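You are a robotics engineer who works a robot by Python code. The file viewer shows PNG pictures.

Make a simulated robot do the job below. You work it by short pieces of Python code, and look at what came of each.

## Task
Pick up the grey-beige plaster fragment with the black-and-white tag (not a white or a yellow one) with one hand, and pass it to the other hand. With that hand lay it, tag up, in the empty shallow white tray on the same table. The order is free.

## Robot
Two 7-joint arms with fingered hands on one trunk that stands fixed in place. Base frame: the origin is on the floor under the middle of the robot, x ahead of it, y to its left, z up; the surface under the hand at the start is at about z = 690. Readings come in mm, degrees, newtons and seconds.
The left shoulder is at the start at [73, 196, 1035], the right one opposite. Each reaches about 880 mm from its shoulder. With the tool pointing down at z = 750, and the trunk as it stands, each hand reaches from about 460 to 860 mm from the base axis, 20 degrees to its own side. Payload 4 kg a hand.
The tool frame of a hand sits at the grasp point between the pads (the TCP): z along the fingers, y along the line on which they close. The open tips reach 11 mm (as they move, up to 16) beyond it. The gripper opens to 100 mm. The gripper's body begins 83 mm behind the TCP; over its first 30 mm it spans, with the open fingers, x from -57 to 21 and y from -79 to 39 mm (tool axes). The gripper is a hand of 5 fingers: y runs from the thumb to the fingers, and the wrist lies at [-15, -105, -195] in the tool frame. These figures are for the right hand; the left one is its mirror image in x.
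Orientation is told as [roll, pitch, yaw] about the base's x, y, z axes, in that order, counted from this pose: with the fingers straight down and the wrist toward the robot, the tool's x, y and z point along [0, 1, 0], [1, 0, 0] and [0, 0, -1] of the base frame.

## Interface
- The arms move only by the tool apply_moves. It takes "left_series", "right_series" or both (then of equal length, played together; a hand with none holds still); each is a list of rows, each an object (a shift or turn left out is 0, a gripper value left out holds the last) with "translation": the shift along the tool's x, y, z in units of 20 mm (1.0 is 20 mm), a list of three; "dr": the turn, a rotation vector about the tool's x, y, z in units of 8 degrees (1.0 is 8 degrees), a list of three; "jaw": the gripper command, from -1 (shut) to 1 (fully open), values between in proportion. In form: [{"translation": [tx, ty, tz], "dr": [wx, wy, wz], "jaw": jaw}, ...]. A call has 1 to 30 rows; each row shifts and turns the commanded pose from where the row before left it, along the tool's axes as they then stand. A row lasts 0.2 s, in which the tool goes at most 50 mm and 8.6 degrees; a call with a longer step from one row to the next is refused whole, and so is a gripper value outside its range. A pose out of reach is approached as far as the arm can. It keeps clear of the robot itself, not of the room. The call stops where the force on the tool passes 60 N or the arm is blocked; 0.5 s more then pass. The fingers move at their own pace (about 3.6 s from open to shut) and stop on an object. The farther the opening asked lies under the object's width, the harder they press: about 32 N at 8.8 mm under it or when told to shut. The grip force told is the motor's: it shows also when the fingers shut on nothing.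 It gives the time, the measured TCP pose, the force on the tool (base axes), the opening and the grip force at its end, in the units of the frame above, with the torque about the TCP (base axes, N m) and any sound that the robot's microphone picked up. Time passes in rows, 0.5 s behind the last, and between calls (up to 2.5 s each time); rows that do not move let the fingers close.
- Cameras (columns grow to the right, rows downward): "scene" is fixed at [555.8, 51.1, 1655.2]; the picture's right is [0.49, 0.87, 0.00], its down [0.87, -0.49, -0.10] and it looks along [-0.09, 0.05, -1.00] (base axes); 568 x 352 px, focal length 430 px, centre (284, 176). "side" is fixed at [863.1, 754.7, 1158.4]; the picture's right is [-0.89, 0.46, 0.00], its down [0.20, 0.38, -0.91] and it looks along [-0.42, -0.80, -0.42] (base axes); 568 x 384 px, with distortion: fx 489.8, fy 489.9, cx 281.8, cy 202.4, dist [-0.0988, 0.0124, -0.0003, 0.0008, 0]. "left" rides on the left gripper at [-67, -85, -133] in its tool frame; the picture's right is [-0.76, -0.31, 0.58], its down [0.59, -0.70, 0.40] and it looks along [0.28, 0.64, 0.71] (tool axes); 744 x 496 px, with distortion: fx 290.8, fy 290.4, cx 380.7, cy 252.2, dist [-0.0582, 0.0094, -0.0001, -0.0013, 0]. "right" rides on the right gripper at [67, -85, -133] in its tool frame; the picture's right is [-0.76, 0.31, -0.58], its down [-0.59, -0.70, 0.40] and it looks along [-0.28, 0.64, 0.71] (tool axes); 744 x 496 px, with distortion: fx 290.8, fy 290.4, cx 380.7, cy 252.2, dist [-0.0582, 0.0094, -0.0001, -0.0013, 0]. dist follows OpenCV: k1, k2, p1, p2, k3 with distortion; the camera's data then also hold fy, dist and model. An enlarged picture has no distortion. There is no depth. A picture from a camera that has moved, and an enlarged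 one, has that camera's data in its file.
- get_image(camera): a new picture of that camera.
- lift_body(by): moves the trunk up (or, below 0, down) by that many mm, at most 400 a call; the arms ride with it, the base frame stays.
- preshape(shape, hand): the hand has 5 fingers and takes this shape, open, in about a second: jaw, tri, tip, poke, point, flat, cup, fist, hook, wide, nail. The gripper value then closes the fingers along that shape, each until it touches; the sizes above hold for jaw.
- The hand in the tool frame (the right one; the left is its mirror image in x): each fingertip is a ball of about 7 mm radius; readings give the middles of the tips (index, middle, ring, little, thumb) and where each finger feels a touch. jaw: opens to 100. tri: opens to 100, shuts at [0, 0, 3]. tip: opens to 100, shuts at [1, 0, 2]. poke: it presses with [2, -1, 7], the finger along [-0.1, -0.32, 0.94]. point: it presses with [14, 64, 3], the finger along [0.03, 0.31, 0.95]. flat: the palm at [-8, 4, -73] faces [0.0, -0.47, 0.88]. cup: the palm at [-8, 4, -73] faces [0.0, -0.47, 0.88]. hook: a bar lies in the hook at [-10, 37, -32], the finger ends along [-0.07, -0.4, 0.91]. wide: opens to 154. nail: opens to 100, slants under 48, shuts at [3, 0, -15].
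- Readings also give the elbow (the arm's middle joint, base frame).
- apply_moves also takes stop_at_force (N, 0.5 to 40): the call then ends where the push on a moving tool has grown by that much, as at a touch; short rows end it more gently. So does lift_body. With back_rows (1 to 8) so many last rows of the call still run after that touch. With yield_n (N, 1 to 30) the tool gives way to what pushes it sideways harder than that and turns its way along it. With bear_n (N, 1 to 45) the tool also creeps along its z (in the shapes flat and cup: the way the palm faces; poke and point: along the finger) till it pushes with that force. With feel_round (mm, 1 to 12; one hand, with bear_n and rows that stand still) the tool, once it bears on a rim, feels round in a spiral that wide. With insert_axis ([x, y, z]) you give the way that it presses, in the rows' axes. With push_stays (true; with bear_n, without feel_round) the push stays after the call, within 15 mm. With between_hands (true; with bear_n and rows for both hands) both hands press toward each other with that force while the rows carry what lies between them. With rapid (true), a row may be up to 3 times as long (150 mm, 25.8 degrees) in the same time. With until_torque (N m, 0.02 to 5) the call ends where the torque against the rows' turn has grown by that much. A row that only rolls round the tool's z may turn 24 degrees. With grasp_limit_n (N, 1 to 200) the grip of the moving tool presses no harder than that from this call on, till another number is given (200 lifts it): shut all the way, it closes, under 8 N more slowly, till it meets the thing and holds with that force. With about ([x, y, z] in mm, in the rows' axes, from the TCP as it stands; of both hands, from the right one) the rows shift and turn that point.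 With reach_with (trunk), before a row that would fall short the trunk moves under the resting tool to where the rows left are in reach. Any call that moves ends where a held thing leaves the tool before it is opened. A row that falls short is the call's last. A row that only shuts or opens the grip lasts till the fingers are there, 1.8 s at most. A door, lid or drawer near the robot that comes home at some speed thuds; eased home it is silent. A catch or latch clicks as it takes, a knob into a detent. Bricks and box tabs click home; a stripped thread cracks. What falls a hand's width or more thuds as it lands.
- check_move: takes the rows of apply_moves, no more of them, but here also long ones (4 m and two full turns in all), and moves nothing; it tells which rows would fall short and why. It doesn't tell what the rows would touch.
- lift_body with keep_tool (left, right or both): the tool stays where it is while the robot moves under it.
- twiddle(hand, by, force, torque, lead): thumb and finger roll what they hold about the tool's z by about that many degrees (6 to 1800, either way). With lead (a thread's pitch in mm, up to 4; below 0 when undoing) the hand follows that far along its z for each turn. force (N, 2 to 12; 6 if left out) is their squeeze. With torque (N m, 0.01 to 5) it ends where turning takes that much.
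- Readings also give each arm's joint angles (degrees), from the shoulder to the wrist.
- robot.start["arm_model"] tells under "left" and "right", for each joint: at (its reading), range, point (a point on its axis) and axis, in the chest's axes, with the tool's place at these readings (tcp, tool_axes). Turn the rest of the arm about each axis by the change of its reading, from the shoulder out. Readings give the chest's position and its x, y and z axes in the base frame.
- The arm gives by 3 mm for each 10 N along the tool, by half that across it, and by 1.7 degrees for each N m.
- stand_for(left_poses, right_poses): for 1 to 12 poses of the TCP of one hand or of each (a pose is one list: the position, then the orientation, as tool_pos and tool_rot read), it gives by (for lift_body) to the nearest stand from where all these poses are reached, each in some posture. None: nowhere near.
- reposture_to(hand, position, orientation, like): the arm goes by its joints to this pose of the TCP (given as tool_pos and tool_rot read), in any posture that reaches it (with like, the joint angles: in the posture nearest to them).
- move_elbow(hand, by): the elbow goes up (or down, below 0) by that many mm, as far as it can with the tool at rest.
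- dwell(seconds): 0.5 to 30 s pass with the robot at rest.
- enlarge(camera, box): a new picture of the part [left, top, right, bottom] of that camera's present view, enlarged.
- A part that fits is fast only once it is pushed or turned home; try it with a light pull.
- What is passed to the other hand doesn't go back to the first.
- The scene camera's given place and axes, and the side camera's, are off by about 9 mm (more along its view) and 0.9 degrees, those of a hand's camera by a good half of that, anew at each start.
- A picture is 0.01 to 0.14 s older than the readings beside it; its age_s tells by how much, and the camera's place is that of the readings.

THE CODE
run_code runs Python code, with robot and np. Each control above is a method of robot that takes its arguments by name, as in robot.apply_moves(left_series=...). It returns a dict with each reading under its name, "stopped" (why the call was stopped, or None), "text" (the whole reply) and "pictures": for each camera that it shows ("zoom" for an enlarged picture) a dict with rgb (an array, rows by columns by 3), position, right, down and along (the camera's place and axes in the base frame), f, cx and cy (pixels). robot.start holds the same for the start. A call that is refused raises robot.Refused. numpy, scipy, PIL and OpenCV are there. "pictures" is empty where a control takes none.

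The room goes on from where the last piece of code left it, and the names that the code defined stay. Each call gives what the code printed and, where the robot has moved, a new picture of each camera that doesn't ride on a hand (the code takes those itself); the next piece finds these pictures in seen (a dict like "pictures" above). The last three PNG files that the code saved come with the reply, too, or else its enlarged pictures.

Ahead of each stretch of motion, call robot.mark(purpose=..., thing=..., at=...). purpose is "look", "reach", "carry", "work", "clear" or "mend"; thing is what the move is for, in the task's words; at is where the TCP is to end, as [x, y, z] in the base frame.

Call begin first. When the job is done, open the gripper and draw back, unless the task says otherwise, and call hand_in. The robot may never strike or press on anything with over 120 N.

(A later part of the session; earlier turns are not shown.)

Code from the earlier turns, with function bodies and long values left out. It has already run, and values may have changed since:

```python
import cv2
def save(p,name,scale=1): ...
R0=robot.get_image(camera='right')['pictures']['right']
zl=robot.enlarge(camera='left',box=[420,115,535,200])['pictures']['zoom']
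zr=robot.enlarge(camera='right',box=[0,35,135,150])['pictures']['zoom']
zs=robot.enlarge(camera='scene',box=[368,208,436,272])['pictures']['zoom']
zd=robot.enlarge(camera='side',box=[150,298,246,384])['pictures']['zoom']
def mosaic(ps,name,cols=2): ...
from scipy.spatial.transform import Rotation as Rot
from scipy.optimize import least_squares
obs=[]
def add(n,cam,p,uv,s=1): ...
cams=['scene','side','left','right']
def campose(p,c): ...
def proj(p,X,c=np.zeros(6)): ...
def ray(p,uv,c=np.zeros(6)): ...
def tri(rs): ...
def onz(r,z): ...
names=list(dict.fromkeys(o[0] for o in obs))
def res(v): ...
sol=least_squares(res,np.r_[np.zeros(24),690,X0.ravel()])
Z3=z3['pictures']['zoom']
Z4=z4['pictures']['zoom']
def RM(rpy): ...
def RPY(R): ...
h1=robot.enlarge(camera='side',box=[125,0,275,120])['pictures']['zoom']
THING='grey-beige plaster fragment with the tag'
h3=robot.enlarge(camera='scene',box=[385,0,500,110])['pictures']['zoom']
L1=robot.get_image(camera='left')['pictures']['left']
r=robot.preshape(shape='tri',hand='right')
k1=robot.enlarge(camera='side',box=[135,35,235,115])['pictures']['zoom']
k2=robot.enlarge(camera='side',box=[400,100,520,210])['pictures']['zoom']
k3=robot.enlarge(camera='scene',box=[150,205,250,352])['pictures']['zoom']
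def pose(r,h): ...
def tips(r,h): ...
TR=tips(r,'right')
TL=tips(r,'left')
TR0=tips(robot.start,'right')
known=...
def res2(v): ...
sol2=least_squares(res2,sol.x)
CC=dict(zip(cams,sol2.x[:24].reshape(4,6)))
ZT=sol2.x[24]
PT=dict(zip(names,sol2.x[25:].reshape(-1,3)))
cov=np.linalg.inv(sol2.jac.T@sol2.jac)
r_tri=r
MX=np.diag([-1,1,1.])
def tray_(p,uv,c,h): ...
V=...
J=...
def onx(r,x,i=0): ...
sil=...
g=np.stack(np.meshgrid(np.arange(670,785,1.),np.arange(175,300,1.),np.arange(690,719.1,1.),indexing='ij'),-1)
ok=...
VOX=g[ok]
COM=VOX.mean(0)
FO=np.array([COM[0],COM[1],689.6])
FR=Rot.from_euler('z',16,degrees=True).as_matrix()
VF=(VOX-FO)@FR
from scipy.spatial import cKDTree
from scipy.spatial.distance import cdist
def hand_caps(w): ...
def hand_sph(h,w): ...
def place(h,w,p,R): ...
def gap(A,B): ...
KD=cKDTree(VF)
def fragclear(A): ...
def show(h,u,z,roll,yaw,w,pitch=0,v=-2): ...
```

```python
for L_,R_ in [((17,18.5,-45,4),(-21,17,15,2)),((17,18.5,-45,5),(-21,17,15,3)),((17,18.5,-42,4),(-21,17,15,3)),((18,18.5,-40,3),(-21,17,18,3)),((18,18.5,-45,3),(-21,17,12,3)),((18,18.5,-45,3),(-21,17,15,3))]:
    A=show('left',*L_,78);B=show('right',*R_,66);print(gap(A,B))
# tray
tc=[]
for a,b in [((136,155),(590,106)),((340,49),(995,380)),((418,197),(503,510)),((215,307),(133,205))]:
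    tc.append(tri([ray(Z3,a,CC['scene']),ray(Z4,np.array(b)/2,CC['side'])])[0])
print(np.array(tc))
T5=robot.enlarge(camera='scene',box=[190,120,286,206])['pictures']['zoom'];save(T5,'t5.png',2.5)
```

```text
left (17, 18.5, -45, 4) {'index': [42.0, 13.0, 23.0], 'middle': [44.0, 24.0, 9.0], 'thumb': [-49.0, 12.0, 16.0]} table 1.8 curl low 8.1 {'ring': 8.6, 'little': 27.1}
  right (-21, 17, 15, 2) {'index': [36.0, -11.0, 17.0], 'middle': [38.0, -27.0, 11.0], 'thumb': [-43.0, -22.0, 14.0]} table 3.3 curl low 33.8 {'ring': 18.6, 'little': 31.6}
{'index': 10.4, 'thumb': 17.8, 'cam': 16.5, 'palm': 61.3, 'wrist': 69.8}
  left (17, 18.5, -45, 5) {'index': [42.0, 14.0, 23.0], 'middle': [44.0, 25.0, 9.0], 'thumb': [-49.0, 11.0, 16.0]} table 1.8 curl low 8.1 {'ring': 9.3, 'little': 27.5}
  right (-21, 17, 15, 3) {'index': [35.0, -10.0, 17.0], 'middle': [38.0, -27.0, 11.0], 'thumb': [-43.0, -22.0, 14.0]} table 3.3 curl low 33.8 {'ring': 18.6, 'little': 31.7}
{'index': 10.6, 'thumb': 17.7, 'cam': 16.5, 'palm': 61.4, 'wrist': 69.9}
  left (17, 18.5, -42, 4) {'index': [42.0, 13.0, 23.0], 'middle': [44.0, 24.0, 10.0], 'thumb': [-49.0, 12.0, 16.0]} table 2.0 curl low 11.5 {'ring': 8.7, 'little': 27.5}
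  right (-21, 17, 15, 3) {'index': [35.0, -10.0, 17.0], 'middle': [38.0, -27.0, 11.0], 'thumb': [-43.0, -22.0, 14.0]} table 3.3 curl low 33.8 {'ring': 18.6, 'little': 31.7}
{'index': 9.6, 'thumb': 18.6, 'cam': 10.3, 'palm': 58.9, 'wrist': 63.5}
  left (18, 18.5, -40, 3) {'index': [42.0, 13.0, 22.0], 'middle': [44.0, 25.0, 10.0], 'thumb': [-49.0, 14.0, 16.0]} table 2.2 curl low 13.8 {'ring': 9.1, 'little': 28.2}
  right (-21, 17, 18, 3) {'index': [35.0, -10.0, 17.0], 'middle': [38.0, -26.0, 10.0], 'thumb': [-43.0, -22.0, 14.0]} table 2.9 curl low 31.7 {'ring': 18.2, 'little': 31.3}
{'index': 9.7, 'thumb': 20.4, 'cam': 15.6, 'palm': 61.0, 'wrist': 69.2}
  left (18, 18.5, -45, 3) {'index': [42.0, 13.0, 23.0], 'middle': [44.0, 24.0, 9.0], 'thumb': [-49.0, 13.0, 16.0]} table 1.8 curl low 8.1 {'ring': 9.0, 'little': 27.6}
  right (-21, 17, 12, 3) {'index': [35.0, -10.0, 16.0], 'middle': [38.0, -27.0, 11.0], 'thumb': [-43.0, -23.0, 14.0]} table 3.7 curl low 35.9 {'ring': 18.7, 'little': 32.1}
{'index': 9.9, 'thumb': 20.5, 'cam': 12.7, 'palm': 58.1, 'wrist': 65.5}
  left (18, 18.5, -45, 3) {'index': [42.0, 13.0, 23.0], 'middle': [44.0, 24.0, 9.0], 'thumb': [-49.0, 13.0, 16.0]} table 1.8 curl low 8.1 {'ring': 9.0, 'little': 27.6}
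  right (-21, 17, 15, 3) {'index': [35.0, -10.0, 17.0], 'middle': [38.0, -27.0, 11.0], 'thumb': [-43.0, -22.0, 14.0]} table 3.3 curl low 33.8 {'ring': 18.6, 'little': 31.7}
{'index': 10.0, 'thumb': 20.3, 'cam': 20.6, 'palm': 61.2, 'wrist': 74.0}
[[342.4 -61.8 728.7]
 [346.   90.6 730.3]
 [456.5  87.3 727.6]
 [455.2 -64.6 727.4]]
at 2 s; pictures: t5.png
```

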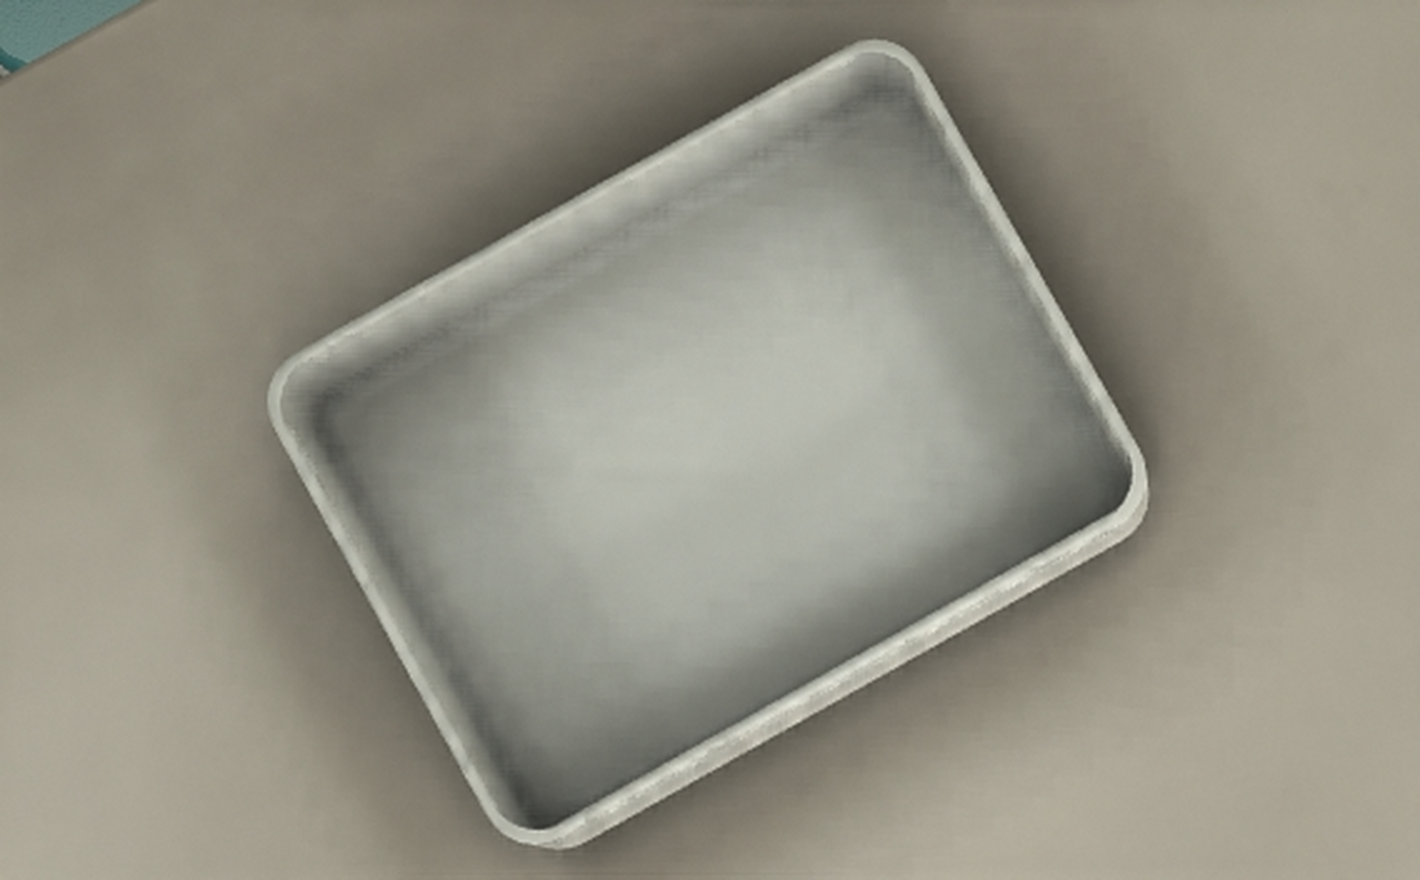

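```python
ZR=728.3
inner={'near':[(310,362),(845,62)],'left':[(918,82),(1122,445)],'far':[(1105,518),(575,818)],'right':[(500,798),(288,428)]}
IN={k:np.array([onz(ray(T5,np.array(u)/2.5,CC['scene']),ZR) for u in v]) for k,v in inner.items()}
for k,v in IN.items(): print(k,v.ravel())
dv=(IN['near'][1]-IN['near'][0])+(IN['far'][0]-IN['far'][1]);TYAW=np.degrees(np.arctan2(-dv[0],dv[1]));TRm=Rot.from_euler('z',TYAW,degrees=True).as_matrix()
q={k:(v@TRm).mean(0) for k,v in IN.items()}
TC=TRm@np.array([(q['near'][0]+q['far'][0])/2,(q['left'][1]+q['right'][1])/2,0]);TW=np.array([q['far'][0]-q['near'][0],q['left'][1]-q['right'][1]]);print(TYAW,TC,TW)
B=place('right',66+10,np.array([-2,-21,18]),RM([15,0,3]))
m=(B[0][:,2]-B[1])<38
dz=np.clip(B[0][m,2]-38,0,None);rr=np.sqrt(B[1][m]**2-dz**2)
for yaw in range(-10,121,10):
    Rz=Rot.from_euler('z',yaw,degrees=True).as_matrix();a=VF@Rz.T;b=B[0][m]@Rz.T
    lo=np.minimum(a.min(0),(b-rr[:,None]).min(0))[:2];hi=np.maximum(a.max(0),(b+rr[:,None]).max(0))[:2]
    print(yaw,(TW-(hi-lo))/2,(hi+lo)/2)
AM=robot.start['arm_model']
def fk(h,q,chest):
    m=AM[h];T=np.eye(4);pts=[]
    for i in range(7):
        a=np.array(m['axis'][i]);p=np.array(m['point'][i]);pts.append(T[:3,:3]@p+T[:3,3])
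        R=Rot.from_rotvec(a/np.linalg.norm(a)*np.radians(q[i]-m['at'][i])).as_matrix();E=np.eye(4);E[:3,:3]=R;E[:3,3]=p-R@p;T=T@E
    cp,cR=chest
    return cp+cR@(T[:3,:3]@np.array(m['tcp'])+T[:3,3]),cR@T[:3,:3]@np.array(m['tool_axes']).T,cp+np.array(pts)@cR.T
def chest_of(r): return np.array(r['chest position']),np.array(r['chest axes']).T
def ik(h,p,R,q0,chest,wc=0.02):
    lo,hi=np.array(AM[h]['range']).T;q0=np.clip(q0,lo+.01,hi-.01)
    def f(q):
        P,M,_=fk(h,q,chest);return np.r_[P-p,np.degrees(Rot.from_matrix(M@R.T).as_rotvec())*3,(q-q0)*0.01,wc*60*((q-(lo+hi)/2)/((hi-lo)/2))**4]
    s=least_squares(f,q0,bounds=(lo,hi));return s.x,np.linalg.norm(s.fun[:6])
ch=chest_of(r);print(fk('left',r['left_joint angles'],ch)[0])
GL=(np.array([-2,17.5,18.5]),RM([-44,0,3.5]));GR=(np.array([-2,-21,18]),RM([15,0,3]))
def world(G,o,R): return o+R@G[0],R@G[1]
pL,RL=world(GL,FO,FR);print(pL,RPY(RL))
for dz in (0,-50,-100):
    c=(ch[0]+[0,0,dz],ch[1]);q,e=ik('left',pL,RL,np.array(r['left_joint angles']),c);print(dz,q,round(e,1),fk('left',q,c)[2][[3,5]].ravel())
def rows_from(p0,R0,poses,jaws=None):
    rows=[]
    for i,(p,R) in enumerate(poses):
        d={'translation':(R0.T@(p-p0)/20).tolist(),'dr':(np.degrees(Rot.from_matrix(R0.T@R).as_rotvec())/8).tolist()}
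        if jaws is not None and jaws[i] is not None: d['jaw']=float(jaws[i])
        rows.append(d);p0,R0=p,R
    return rows
print(robot.check_move(left_series=rows_from(*pose(r,'left'),[(pL+[0,0,60],RL),(pL,RL)]))['text'])
print(robot.stand_for(left_poses=[list(pL)+list(RPY(RL))])['text'])
```

```text
near [342.8 -54.5 728.3 342.7  78.2 728.3]
left [354.4  89.9 728.3 445.4  89.3 728.3]
far [457.3  78.3 728.3 457.4 -52.2 728.3]
right [445.7 -64.1 728.3 353.  -65.5 728.3]
0.04014244515952383 [400.   12.4   0. ] [114.6 154.4]
-10 [-0.9 19.6] [ -7.3 -13.2]
0 [-2.3 18.5] [-2.1 -8.2]
10 [-2.2 19.1] [ 3.2 -3. ]
20 [-0.6 21.1] [8.3 2.3]
30 [-0.8 17.6] [9.8 0.9]
40 [-0.4 14.8] [10.1 -1. ]
50 [-0.8 13.7] [12.6 -3.1]
60 [-0.2 14.4] [15.2 -5.2]
70 [-0.1 16.8] [15.3 -7.3]
80 [-0.2 18.9] [13.2 -7.3]
90 [-1.3 17.5] [ 8.2 -2.1]
100 [-0.8 17.7] [3.  3.2]
110 [ 1.3 19.3] [-2.3  8.3]
120 [-2.3 19. ] [-0.9  9.8]
[448.  382.7 932.6]
[723.4 250.2 708.1] [-44.    0.   19.5]
0 [ 41.7  23.9  -5.2  74.6  48.6 -55.5  28.6] 0.0 [262.9 331.4 781.6 575.3 352.9 837.9]
-50 [ 44.3  26.1  -5.9  79.5  48.  -60.8  34.1] 0.0 [271.3 342.8 744.8 575.3 352.9 837.9]
-100 [ 48.   28.2  -7.1  82.9  48.3 -65.8  38.7] 0.0 [283.  353.7 712.3 575.3 352.9 837.9]
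every row is in reach
left fingertips at the last pose, as now bent (base frame): [[776.0, 263.0, 714.0], [775.0, 273.0, 700.0], [692.0, 287.0, 721.0], [689.0, 299.0, 721.0], [668.0, 229.0, 707.0]]
by: -100.0
at 2 s; pictures: scene, side
```

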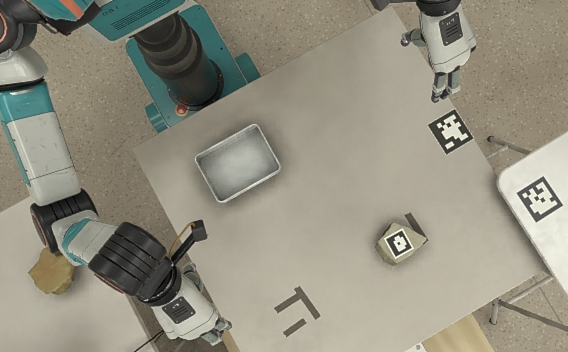

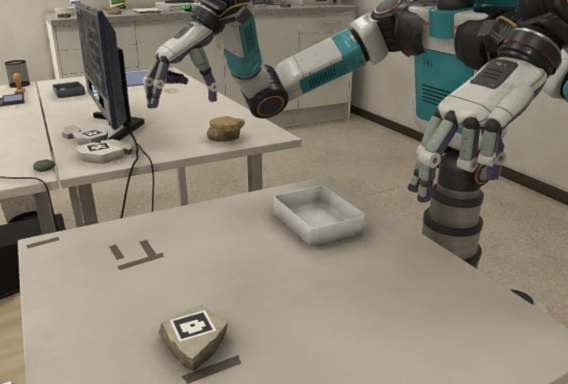

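```python
GL=(np.array([-2,17.5,19]),RM([-45,0,3]));GR=(np.array([-2,-21,21]),RM([12,0,4]))
A=show('left',17.5,19,-45,3,78);B=show('right',-21,21,12,4,66);print(gap(A,B))
B=place('right',66+16,*GR)
m=(B[0][:,2]-B[1])<37
dz=np.clip(B[0][m,2]-37,0,None);rr=np.sqrt(B[1][m]**2-dz**2)
def RZ(a): return Rot.from_euler('z',a,degrees=True).as_matrix()
for yaw in range(40,101,5):
    Rz=RZ(yaw);a=VF@Rz.T;b=B[0][m]@Rz.T
    lo=np.minimum(a.min(0),(b-rr[:,None]).min(0))[:2];hi=np.maximum(a.max(0),(b+rr[:,None]).max(0))[:2]
    print(yaw,(TW-(hi-lo))/2,(hi+lo)/2)
pL,RL=world(GL,FO,FR);r0p=pose(r,'right')
for HO,hy in [((590,70,770),10),((590,70,770),20),((560,50,770),16),((620,90,770),16)]:
    HO=np.array(HO,float);HR=RZ(hy);a=world(GL,HO,HR);b=world(GR,HO,HR)
    c=world(GR,np.array([390,15,693.]),RZ(70));la=(a[0]+[0,120,100],a[1])
    Ls=[(pL+[0,0,60],RL),(pL,RL),(pL+[0,0,60],RL),a,a,a,la,la,la]
    Rs=[r0p,r0p,r0p,r0p,(b[0]+[0,-40,50],b[1]),b,b,(c[0]+[0,0,70],c[1]),c]
    print(HO,hy,robot.check_move(left_series=rows_from(*pose(r,'left'),Ls),right_series=rows_from(*r0p,Rs))['text'])
    for h,x in (('left',a),('right',b),('right',c)):
        q,e=ik(h,*x,np.array(r[h+'_joint angles']),ch);print('   ',h,q,round(e,1),fk(h,q,ch)[2][[3,5]].ravel())
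```

```text
left (17.5, 19, -45, 3) {'index': [42.0, 13.0, 24.0], 'middle': [44.0, 23.0, 10.0], 'thumb': [-49.0, 13.0, 17.0]} table 2.3 curl low 8.6 {'ring': 8.5, 'little': 27.2}
  right (-21, 21, 12, 4) {'index': [35.0, -10.0, 20.0], 'middle': [38.0, -26.0, 15.0], 'thumb': [-43.0, -23.0, 18.0]} table 7.7 curl low 39.9 {'ring': 21.3, 'little': 35.2}
{'index': 8.7, 'thumb': 20.7, 'cam': 14.0, 'palm': 59.3, 'wrist': 67.6}
40 [ 0.4 14.2] [ 9.4 -1.6]
45 [ 1.3 13.4] [ 9.3 -2.7]
50 [ 2.6 13. ] [ 9.2 -3.8]
55 [ 4.3 13. ] [ 9.  -4.9]
60 [ 6.3 13.5] [ 8.7 -6. ]
65 [ 8.1 14.5] [ 7.9 -7.1]
70 [ 9.3 15.9] [ 6.  -8.2]
75 [10.5 17.7] [ 4.3 -9.2]
80 [ 9.5 17.2] [ 3.5 -7.4]
85 [ 7.9 16.4] [ 1.9 -5. ]
90 [ 6.6 16. ] [ 0.3 -2.5]
95 [ 5.6 16.1] [-1.3 -0. ]
100 [ 4.9 16.5] [-2.7  2.4]
[590.  70. 770.] 10 every row is in reach
left fingertips at the last pose, as now bent (base frame): [[639.0, 214.0, 896.0], [639.0, 223.0, 881.0], [559.0, 247.0, 901.0], [557.0, 259.0, 901.0], [528.0, 192.0, 888.0]]
right fingertips at the last pose, as now bent (base frame): [[417.0, 62.0, 716.0], [432.0, 60.0, 709.0], [434.0, -16.0, 744.0], [446.0, -18.0, 748.0], [393.0, -49.0, 711.0]]
    left [ 29.7  22.8 -14.2 117.6  34.7 -71.9  57.7] 0.0 [207.1 321.  743.3 449.1 207.9 916.2]
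    right [ 60.8  15.4 -48.4 101.6  33.5 -86.1  46.7] 0.0 [ 345.8 -267.   835.8  503.   -30.1  978.5]
    right [ 43.4  30.1 -45.1 117.8  67.6 -80.6  -8.8] 0.0 [ 258.8 -351.3  788.4  433.1 -110.3  901.6]
[590.  70. 770.] 20 every row is in reach
left fingertips at the last pose, as now bent (base frame): [[634.0, 222.0, 896.0], [632.0, 231.0, 881.0], [549.0, 241.0, 902.0], [545.0, 253.0, 901.0], [529.0, 181.0, 888.0]]
right fingertips at the last pose, as now bent (base frame): [[417.0, 62.0, 716.0], [433.0, 60.0, 709.0], [435.0, -16.0, 744.0], [447.0, -18.0, 748.0], [393.0, -49.0, 711.0]]
    left [ 27.5  19.5 -15.7 122.   21.2 -75.3  67.5] 0.0 [197.6 301.3 731.5 427.3 181.4 916.2]
    right [ 60.7  15.3 -45.7  98.4  40.  -82.9  34.3] 0.0 [ 345.9 -267.3  836.1  521.7  -43.6  978.5]
    right [ 43.4  30.1 -45.1 117.8  67.6 -80.6  -8.8] 0.0 [ 258.8 -351.3  788.4  433.1 -110.3  901.6]
[560.  50. 770.] 16 every row is in reach
left fingertips at the last pose, as now bent (base frame): [[606.0, 199.0, 896.0], [605.0, 208.0, 881.0], [523.0, 224.0, 901.0], [520.0, 236.0, 901.0], [498.0, 165.0, 888.0]]
right fingertips at the last pose, as now bent (base frame): [[417.0, 62.0, 716.0], [432.0, 60.0, 709.0], [434.0, -16.0, 744.0], [446.0, -18.0, 748.0], [392.0, -49.0, 711.0]]
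    left [ 25.3  19.9 -17.  126.2  22.7 -76.1  66.8] 0.0 [185.2 303.3 727.4 405.4 172.4 916.2]
    right [ 58.5  20.3 -47.1 108.1  38.6 -85.8  42.5] 0.0 [ 332.4 -295.8  830.2  483.9  -58.6  978.5]
    right [ 43.4  30.1 -45.1 117.8  67.6 -80.6  -8.8] 0.0 [ 258.8 -351.3  788.4  433.1 -110.3  901.6]
[620.  90. 770.] 16 every row is in reach
left fingertips at the last pose, as now bent (base frame): [[666.0, 239.0, 896.0], [665.0, 248.0, 881.0], [583.0, 264.0, 901.0], [580.0, 276.0, 901.0], [558.0, 205.0, 888.0]]
right fingertips at the last pose, as now bent (base frame): [[417.0, 62.0, 716.0], [432.0, 60.0, 709.0], [434.0, -16.0, 744.0], [446.0, -18.0, 748.0], [393.0, -49.0, 711.0]]
    left [ 31.5  21.5 -13.2 114.2  30.2 -71.6  60.2] 0.0 [217.1 314.1 745.2 465.4 212.4 916.2]
    right [ 63.2  10.7 -46.6  90.8  36.4 -81.5  36.3] 0.0 [ 358.  -240.   845.6  543.9  -18.6  978.5]
    right [ 43.4  30.1 -45.1 117.8  67.6 -80.6  -8.8] 0.0 [ 258.8 -351.3  788.4  433.1 -110.3  901.6]
at 2 s; pictures: scene, side
```

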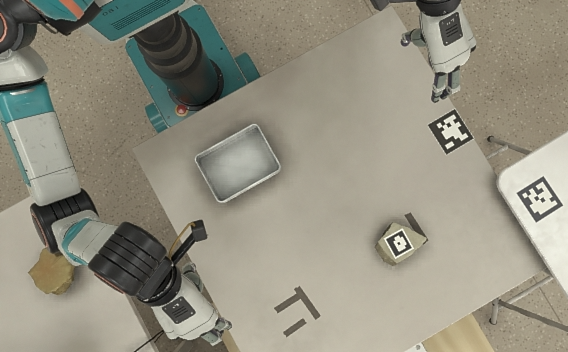

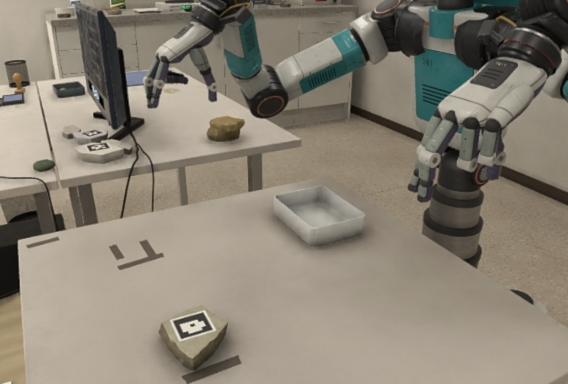

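```python
from scipy.spatial.transform import Slerp
def ease(t): return t*t*(3-2*t)
def path(a,b,n,ctrl=None,rot_span=(0,1)):
    S=Slerp([0,1],Rot.from_matrix([a[1],b[1]]));P=[a[0]]+[np.array(c,float) for c in (ctrl or [])]+[b[0]];out=[]
    for i in range(1,n+1):
        s=ease(i/n);Q=list(P)
        while len(Q)>1: Q=[Q[j]*(1-s)+Q[j+1]*s for j in range(len(Q)-1)]
        sr=ease(np.clip((i/n-rot_span[0])/(rot_span[1]-rot_span[0]),0,1))
        out.append((Q[0],S(sr).as_matrix()))
    return out
def stats(rows): return max(np.linalg.norm(x['translation'])*20 for x in rows),max(np.linalg.norm(x['dr'])*8 for x in rows)
pre=(pL+FR@np.array([0,15,50]),RL)
a=pose(r,'left')
rows=rows_from(*a,path(a,pre,14,ctrl=[pre[0]+np.array([-70,45,110])]))
print(stats(rows));c=robot.check_move(left_series=rows)['text'];print(c)
assert c.startswith('every row')
robot.mark(purpose='reach',thing=THING,at=pL.round().tolist())
r=robot.apply_moves(left_series=rows);print(r['text']);print(pre[0],RPY(pre[1]))
L2=robot.get_image(camera='left')['pictures']['left'];save(L2,'h1.png',1.5)
d2=robot.enlarge(camera='side',box=[120,220,330,384])['pictures']['zoom'];save(d2,'h2.png',2)
s2=robot.enlarge(camera='scene',box=[350,150,500,285])['pictures']['zoom'];save(s2,'h3.png',2)
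```

```text
(np.float64(37.95469875079577), np.float64(5.17585005428265))
every row is in reach
left fingertips at the last pose, as now bent (base frame): [[772.0, 277.0, 765.0], [771.0, 287.0, 750.0], [688.0, 302.0, 771.0], [685.0, 314.0, 770.0], [664.0, 244.0, 758.0]]
time: 5.6
left_tool_pos: [716.9, 264.6, 759.9]
left_tool_rot: [-44.7, 0.1, 18.8]
left_contact_force: [0.8, 0.4, 0.6]
left_wrist_torque: [0.05, 0.0, 0.02]
left_width: 99.8
left_grasp_force: 0.1
left_shape: tri
left_fingertips: [[-8.5, 54.9, -0.4], [9.3, 57.5, 3.3], [23.3, -16.1, -40.6], [32.4, -14.7, -48.3], [0.0, -57.9, 3.3]]
left_joint angles: [45.0, 34.3, -14.3, 79.4, 56.7, -55.3, 37.2]
left_elbow: [259.7, 385.5, 815.9]
right_tool_pos: [609.6, -136.3, 927.9]
right_tool_rot: [0.0, 0.2, 0.0]
right_contact_force: [1.2, 0.9, -0.2]
right_wrist_torque: [0.0, -0.03, -0.01]
right_width: 99.7
right_grasp_force: 0.1
right_shape: tri
right_fingertips: [[8.1, 55.1, 0.0], [-8.5, 56.7, 3.9], [-23.1, -15.8, -39.9], [-32.2, -15.7, -48.1], [0.3, -57.9, 2.3]]
right_joint angles: [68.0, 20.6, -26.8, 106.9, 29.9, -114.5, 33.8]
right_elbow: [361.2, -302.6, 881.2]
left joints allow a turn about the tool's z of: [70.0, -110.0]
trunk travel left (down, up): [-235.0, 512.0]
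chest position: [53.9, -1.4, 1037.7]
chest axes: [[0.9838, -0.0002, -0.1794], [0.0002, 1.0, 0.0], [0.1794, 0.0, 0.9838]]
[719.2 264.6 758.6] [-45.   0.  19.]
at 6 s; pictures: scene, side, h1.png, h2.png, h3.png
```

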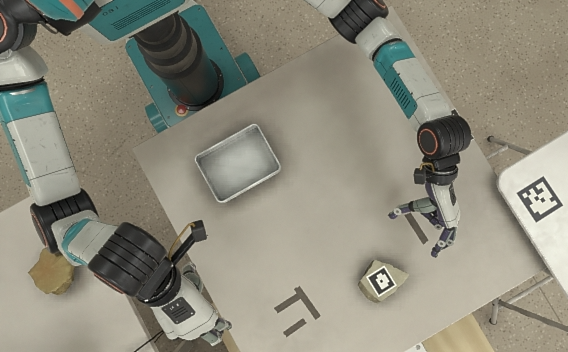

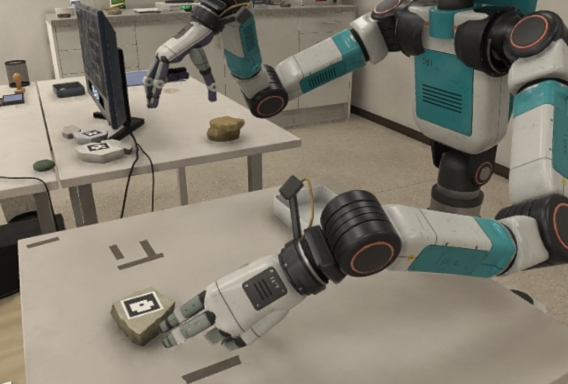

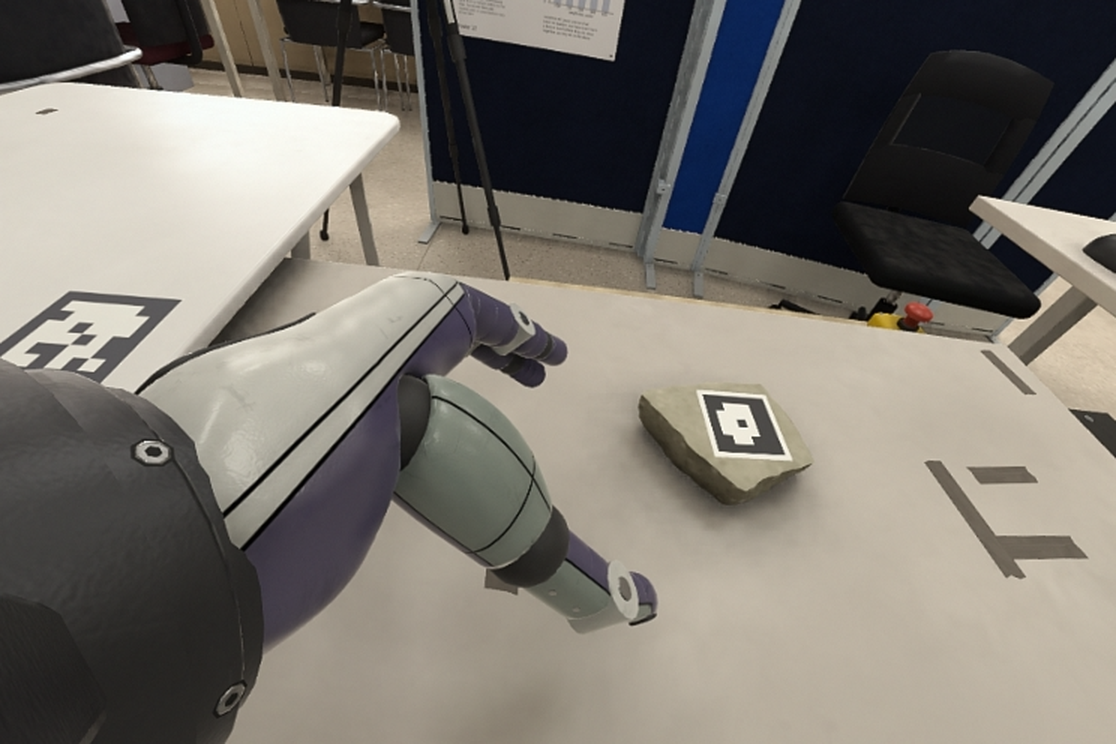

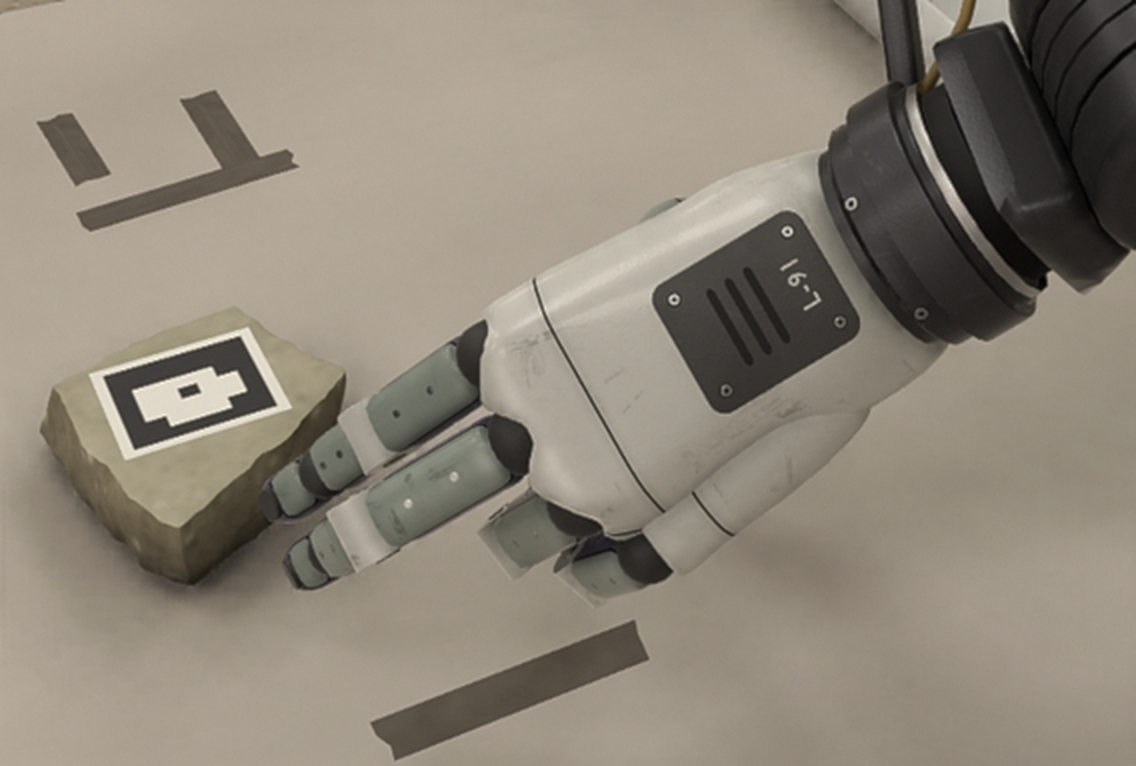

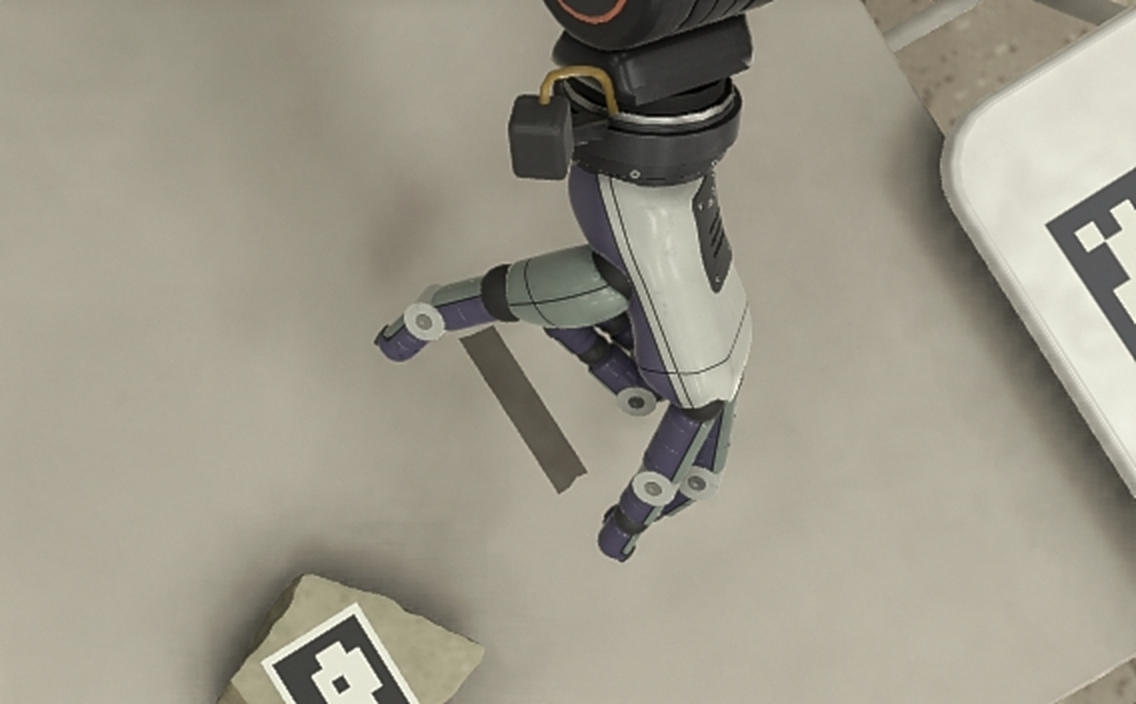

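```python
zs2=robot.enlarge(camera='scene',box=[349,246,417,310])['pictures']['zoom']
zd2=robot.enlarge(camera='side',box=[98,280,188,355])['pictures']['zoom']
zl2=robot.enlarge(camera='left',box=[410,240,555,350])['pictures']['zoom']
R2=robot.get_image(camera='right')['pictures']['right']
tl2=robot.enlarge(camera='left',box=[605,295,735,395])['pictures']['zoom']
mosaic([zs2,zd2],'m1.png');mosaic([zl2,tl2],'m2.png',1);save(R2,'h1.png',1.5)
```

```text
m1.png 568 383
m2.png 744 500
at 6 s; pictures: m1.png, m2.png, h1.png
```

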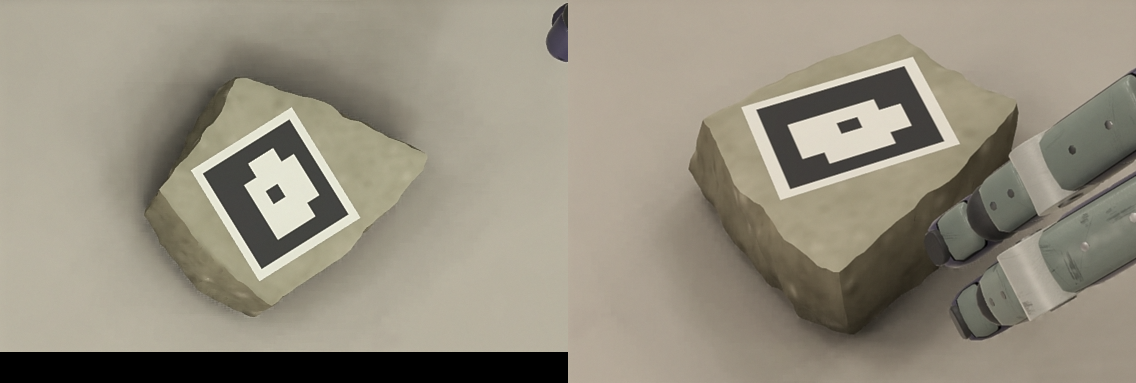

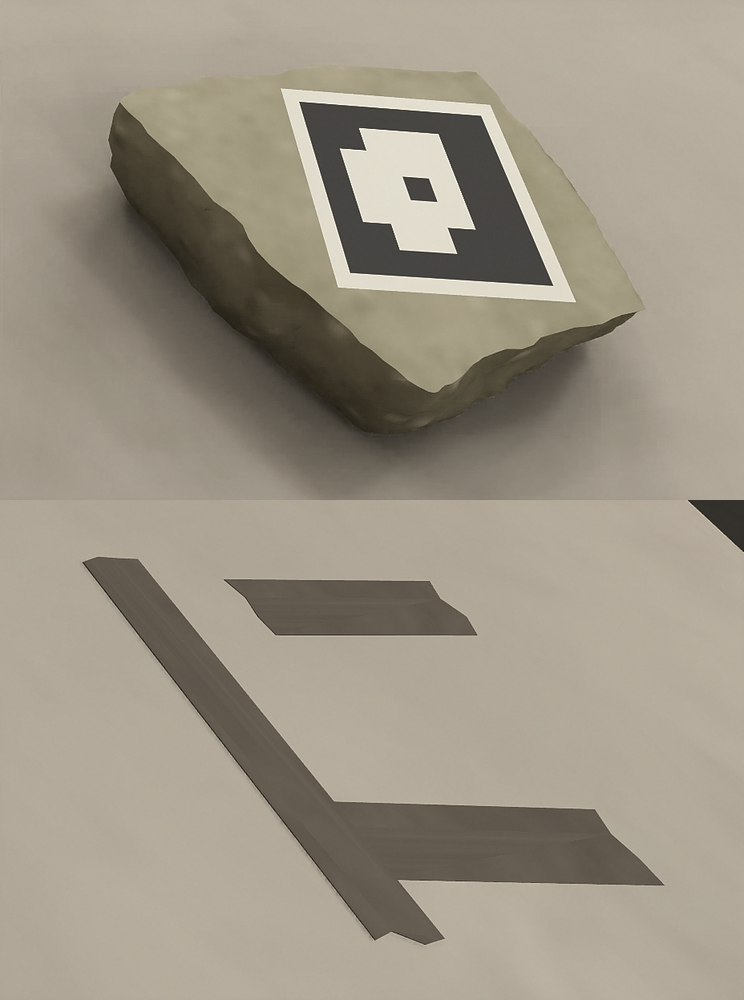

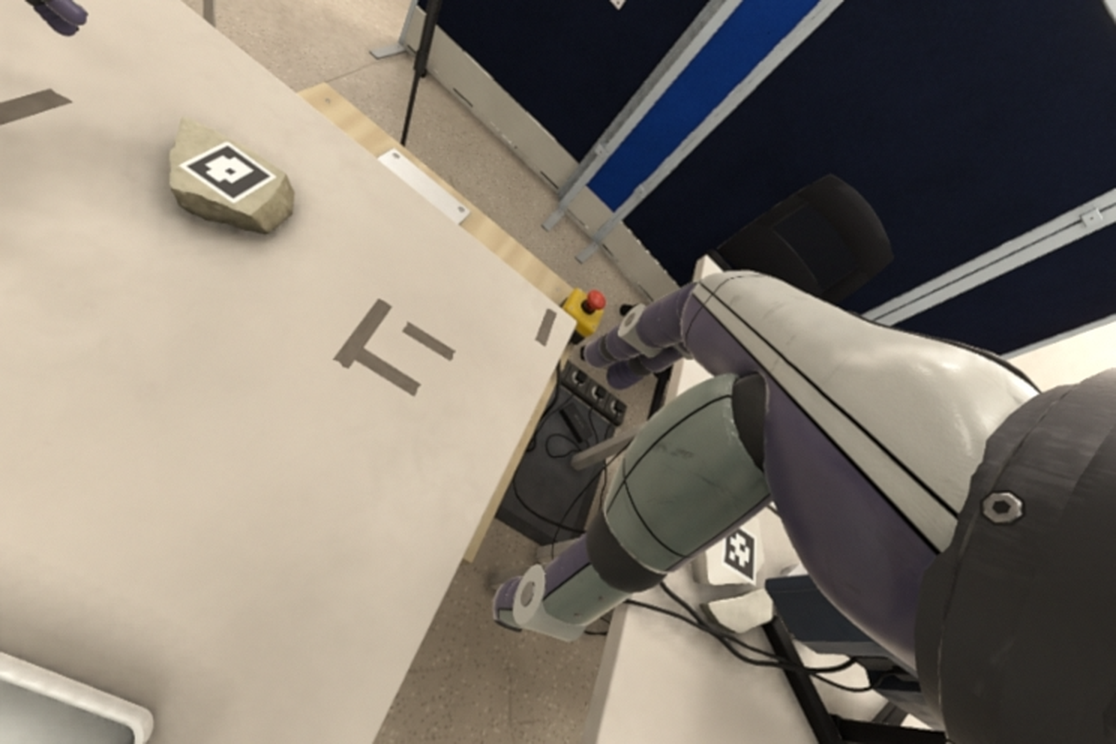

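```python
r_pre=r
new=[('A2',(292,107),(960,143),(338,288)),('B2',(360,217),(780,199),(280,89)),('C2',(259,281),(741,107),(491,105)),('D2',(191,170),(913,57),(576,303))]
for n,a,b,c in new:
    add(n,'scene',zs2,a);add(n,'side',zd2,(b[0]-568,b[1]));add(n,'left',zl2,c);names.append(n)
for n,c in [('t5',(375,939)),('t6',(82,562)),('t7',(138,559)),('t8',(664,885)),('t9',(595,809)),('t10',(223,579)),('t11',(430,581))]:
    print(n,proj(tl2,PT[n],CC['left'])+[0,500],c);add(n,'left',tl2,(c[0],c[1]-500))
Xn=[tri([ray(p,uv,CC[c]) for n,c,p,uv in obs if n==m]) for m in names[-4:]];print(Xn)
TL2=tips(r,'left')
known+= [('scene',s2,TL2[0],(616,540),2),('scene',s2,TL2[4],(397,343),2),('side',d2,TL2[0],(286,499),2),('side',d2,TL2[1],(309,563),2)]
sol3=least_squares(res2,np.r_[sol2.x,np.ravel([x[0] for x in Xn])])
CC=dict(zip(cams,sol3.x[:24].reshape(4,6)));ZT=sol3.x[24];PTo=PT;PT=dict(zip(names,sol3.x[25:].reshape(-1,3)))
print(sol3.cost,ZT);[print(k,np.round(v,2).tolist()) for k,v in CC.items()];print(sol3.fun[-36:])
for n in names[:4]+names[-4:]: print(n,PT[n])
TAG=(np.array([PTo[n] for n in 'ABCD'])-FO)@FR
def rigid(A,B):
    R=Rot.align_vectors(B-B.mean(0),A-A.mean(0))[0].as_matrix();return B.mean(0)-R@A.mean(0),R
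FO2,FR2=rigid(TAG,np.array([PT[n] for n in names[-4:]]));print(FO2,Rot.from_matrix(FR2).as_euler('xyz',degrees=True))
```

```text
t5 [396.2 941.5] (375, 939)
t6 [ 96.9 562.6] (82, 562)
t7 [152.2 559.8] (138, 559)
t8 [686.4 886.5] (664, 885)
t9 [615.1 810.3] (595, 809)
t10 [239.9 579.7] (223, 579)
t11 [446.  581.9] (430, 581)
[(array([753.1, 181.1, 719.5]), [0.6, 0.9, 1.3]), (array([803.2, 182.5, 719.6]), [0.7, 0.9, 1.4]), (array([804.8, 135.2, 719.3]), [0.5, 0.8, 1.2]), (array([754.7, 133.9, 719. ]), [0.5, 0.9, 1.2])]
50.51888281121871 689.9744212869616
scene [1.37, -0.7, -15.15, -0.22, -0.62, -0.07]
side [0.67, 5.37, 22.06, -0.5, -0.11, -0.12]
left [-1.25, -1.23, -11.0, -0.5, -0.16, -0.52]
right [-0.48, 2.44, -8.29, 0.15, -0.53, 0.03]
[-0.8 -0.9 -0.  -1.3  0.9 -0.1 -1.3  0.1 -0.3  1.5  0.4 -0.5  0.4  0.5  1.7  1.7 -2.  -1.1 -0.1 -0.6 -1.2 -1.3 -0.5 -1.5  2.   1.3 -0.1 -0.5 -0.3 -0.2  0.8
 -0.2  2.6 -1.4  1.7  0.3]
A [701.3 256.6 720. ]
B [751.2 255.8 720. ]
C [750.5 208.8 719.9]
D [700.7 209.6 720. ]
A2 [751.1 181.5 720.4]
B2 [801.  183.2 720.4]
C2 [802.8 136.  720.2]
D2 [752.8 134.4 720.1]
[778.9 161.  690.3] [ 0.2 -0.2 19.2]
at 6 s; pictures: none, as the robot has not moved
```

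```python
FO2=np.array([779.5,161,690.]);FR2=RZ(19.2)
pL,RL=world(GL,FO2,FR2)
cmdL=pre
pre2=(pL+FR2@np.array([0,12,28]),RL)
a=pose(r,'left')
rows=rows_from(*a,path(a,pre2,6,ctrl=[pre2[0]+FR2@np.array([0,15,22])]))
print(stats(rows));c=robot.check_move(left_series=rows+rows_from(*pre2,[(pL,RL)]))['text'];print(c)
assert c.startswith('every row')
robot.mark(purpose='reach',thing=THING,at=pL.round().tolist())
r=robot.apply_moves(left_series=rows)
def brief(r,hs=('left','right')):
    print('t',r['time'],'stopped',r['stopped'])
    for l in r['text'].split('\n'):
        if any(l.startswith(h) for h in hs) or not l.startswith(('left','right','time','chest axes','trunk')): print(l)
brief(r,('left',));print(pre2[0],RPY(pre2[1]))
L3=robot.enlarge(camera='left',box=[290,200,560,430])['pictures']['zoom'];save(L3,'h1.png',1.5)
d3=robot.enlarge(camera='side',box=[90,250,230,360])['pictures']['zoom'];save(d3,'h2.png',2)
s3=robot.enlarge(camera='scene',box=[340,220,440,315])['pictures']['zoom'];save(s3,'h3.png',2)
```

```text
(np.float64(26.11448981166804), np.float64(0.822112917416189))
every row is in reach
left fingertips at the last pose, as now bent (base frame): [[827.0, 193.0, 715.0], [825.0, 202.0, 700.0], [742.0, 213.0, 720.0], [738.0, 224.0, 720.0], [721.0, 153.0, 707.0]]
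t 7.9 stopped None
left_tool_pos: [768.9, 189.0, 736.0]
left_tool_rot: [-45.3, -0.1, 22.2]
left_contact_force: [0.8, -0.1, -0.8]
left_wrist_torque: [0.01, 0.04, 0.0]
left_width: 99.8
left_grasp_force: 0.0
left_shape: tri
left_fingertips: [[-8.5, 54.9, -0.4], [9.3, 57.5, 3.3], [23.3, -16.1, -40.6], [32.4, -14.7, -48.3], [0.0, -57.9, 3.3]]
left_joint angles: [50.8, 23.3, -19.5, 70.2, 44.0, -49.6, 43.9]
left_elbow: [303.0, 323.3, 809.8]
left joints allow a turn about the tool's z of: [60.0, -90.0]
chest position: [54.2, -1.2, 1037.7]
[767.9 188.2 737. ] [-45.    0.   22.2]
at 8 s; pictures: scene, side, h1.png, h2.png, h3.png
```

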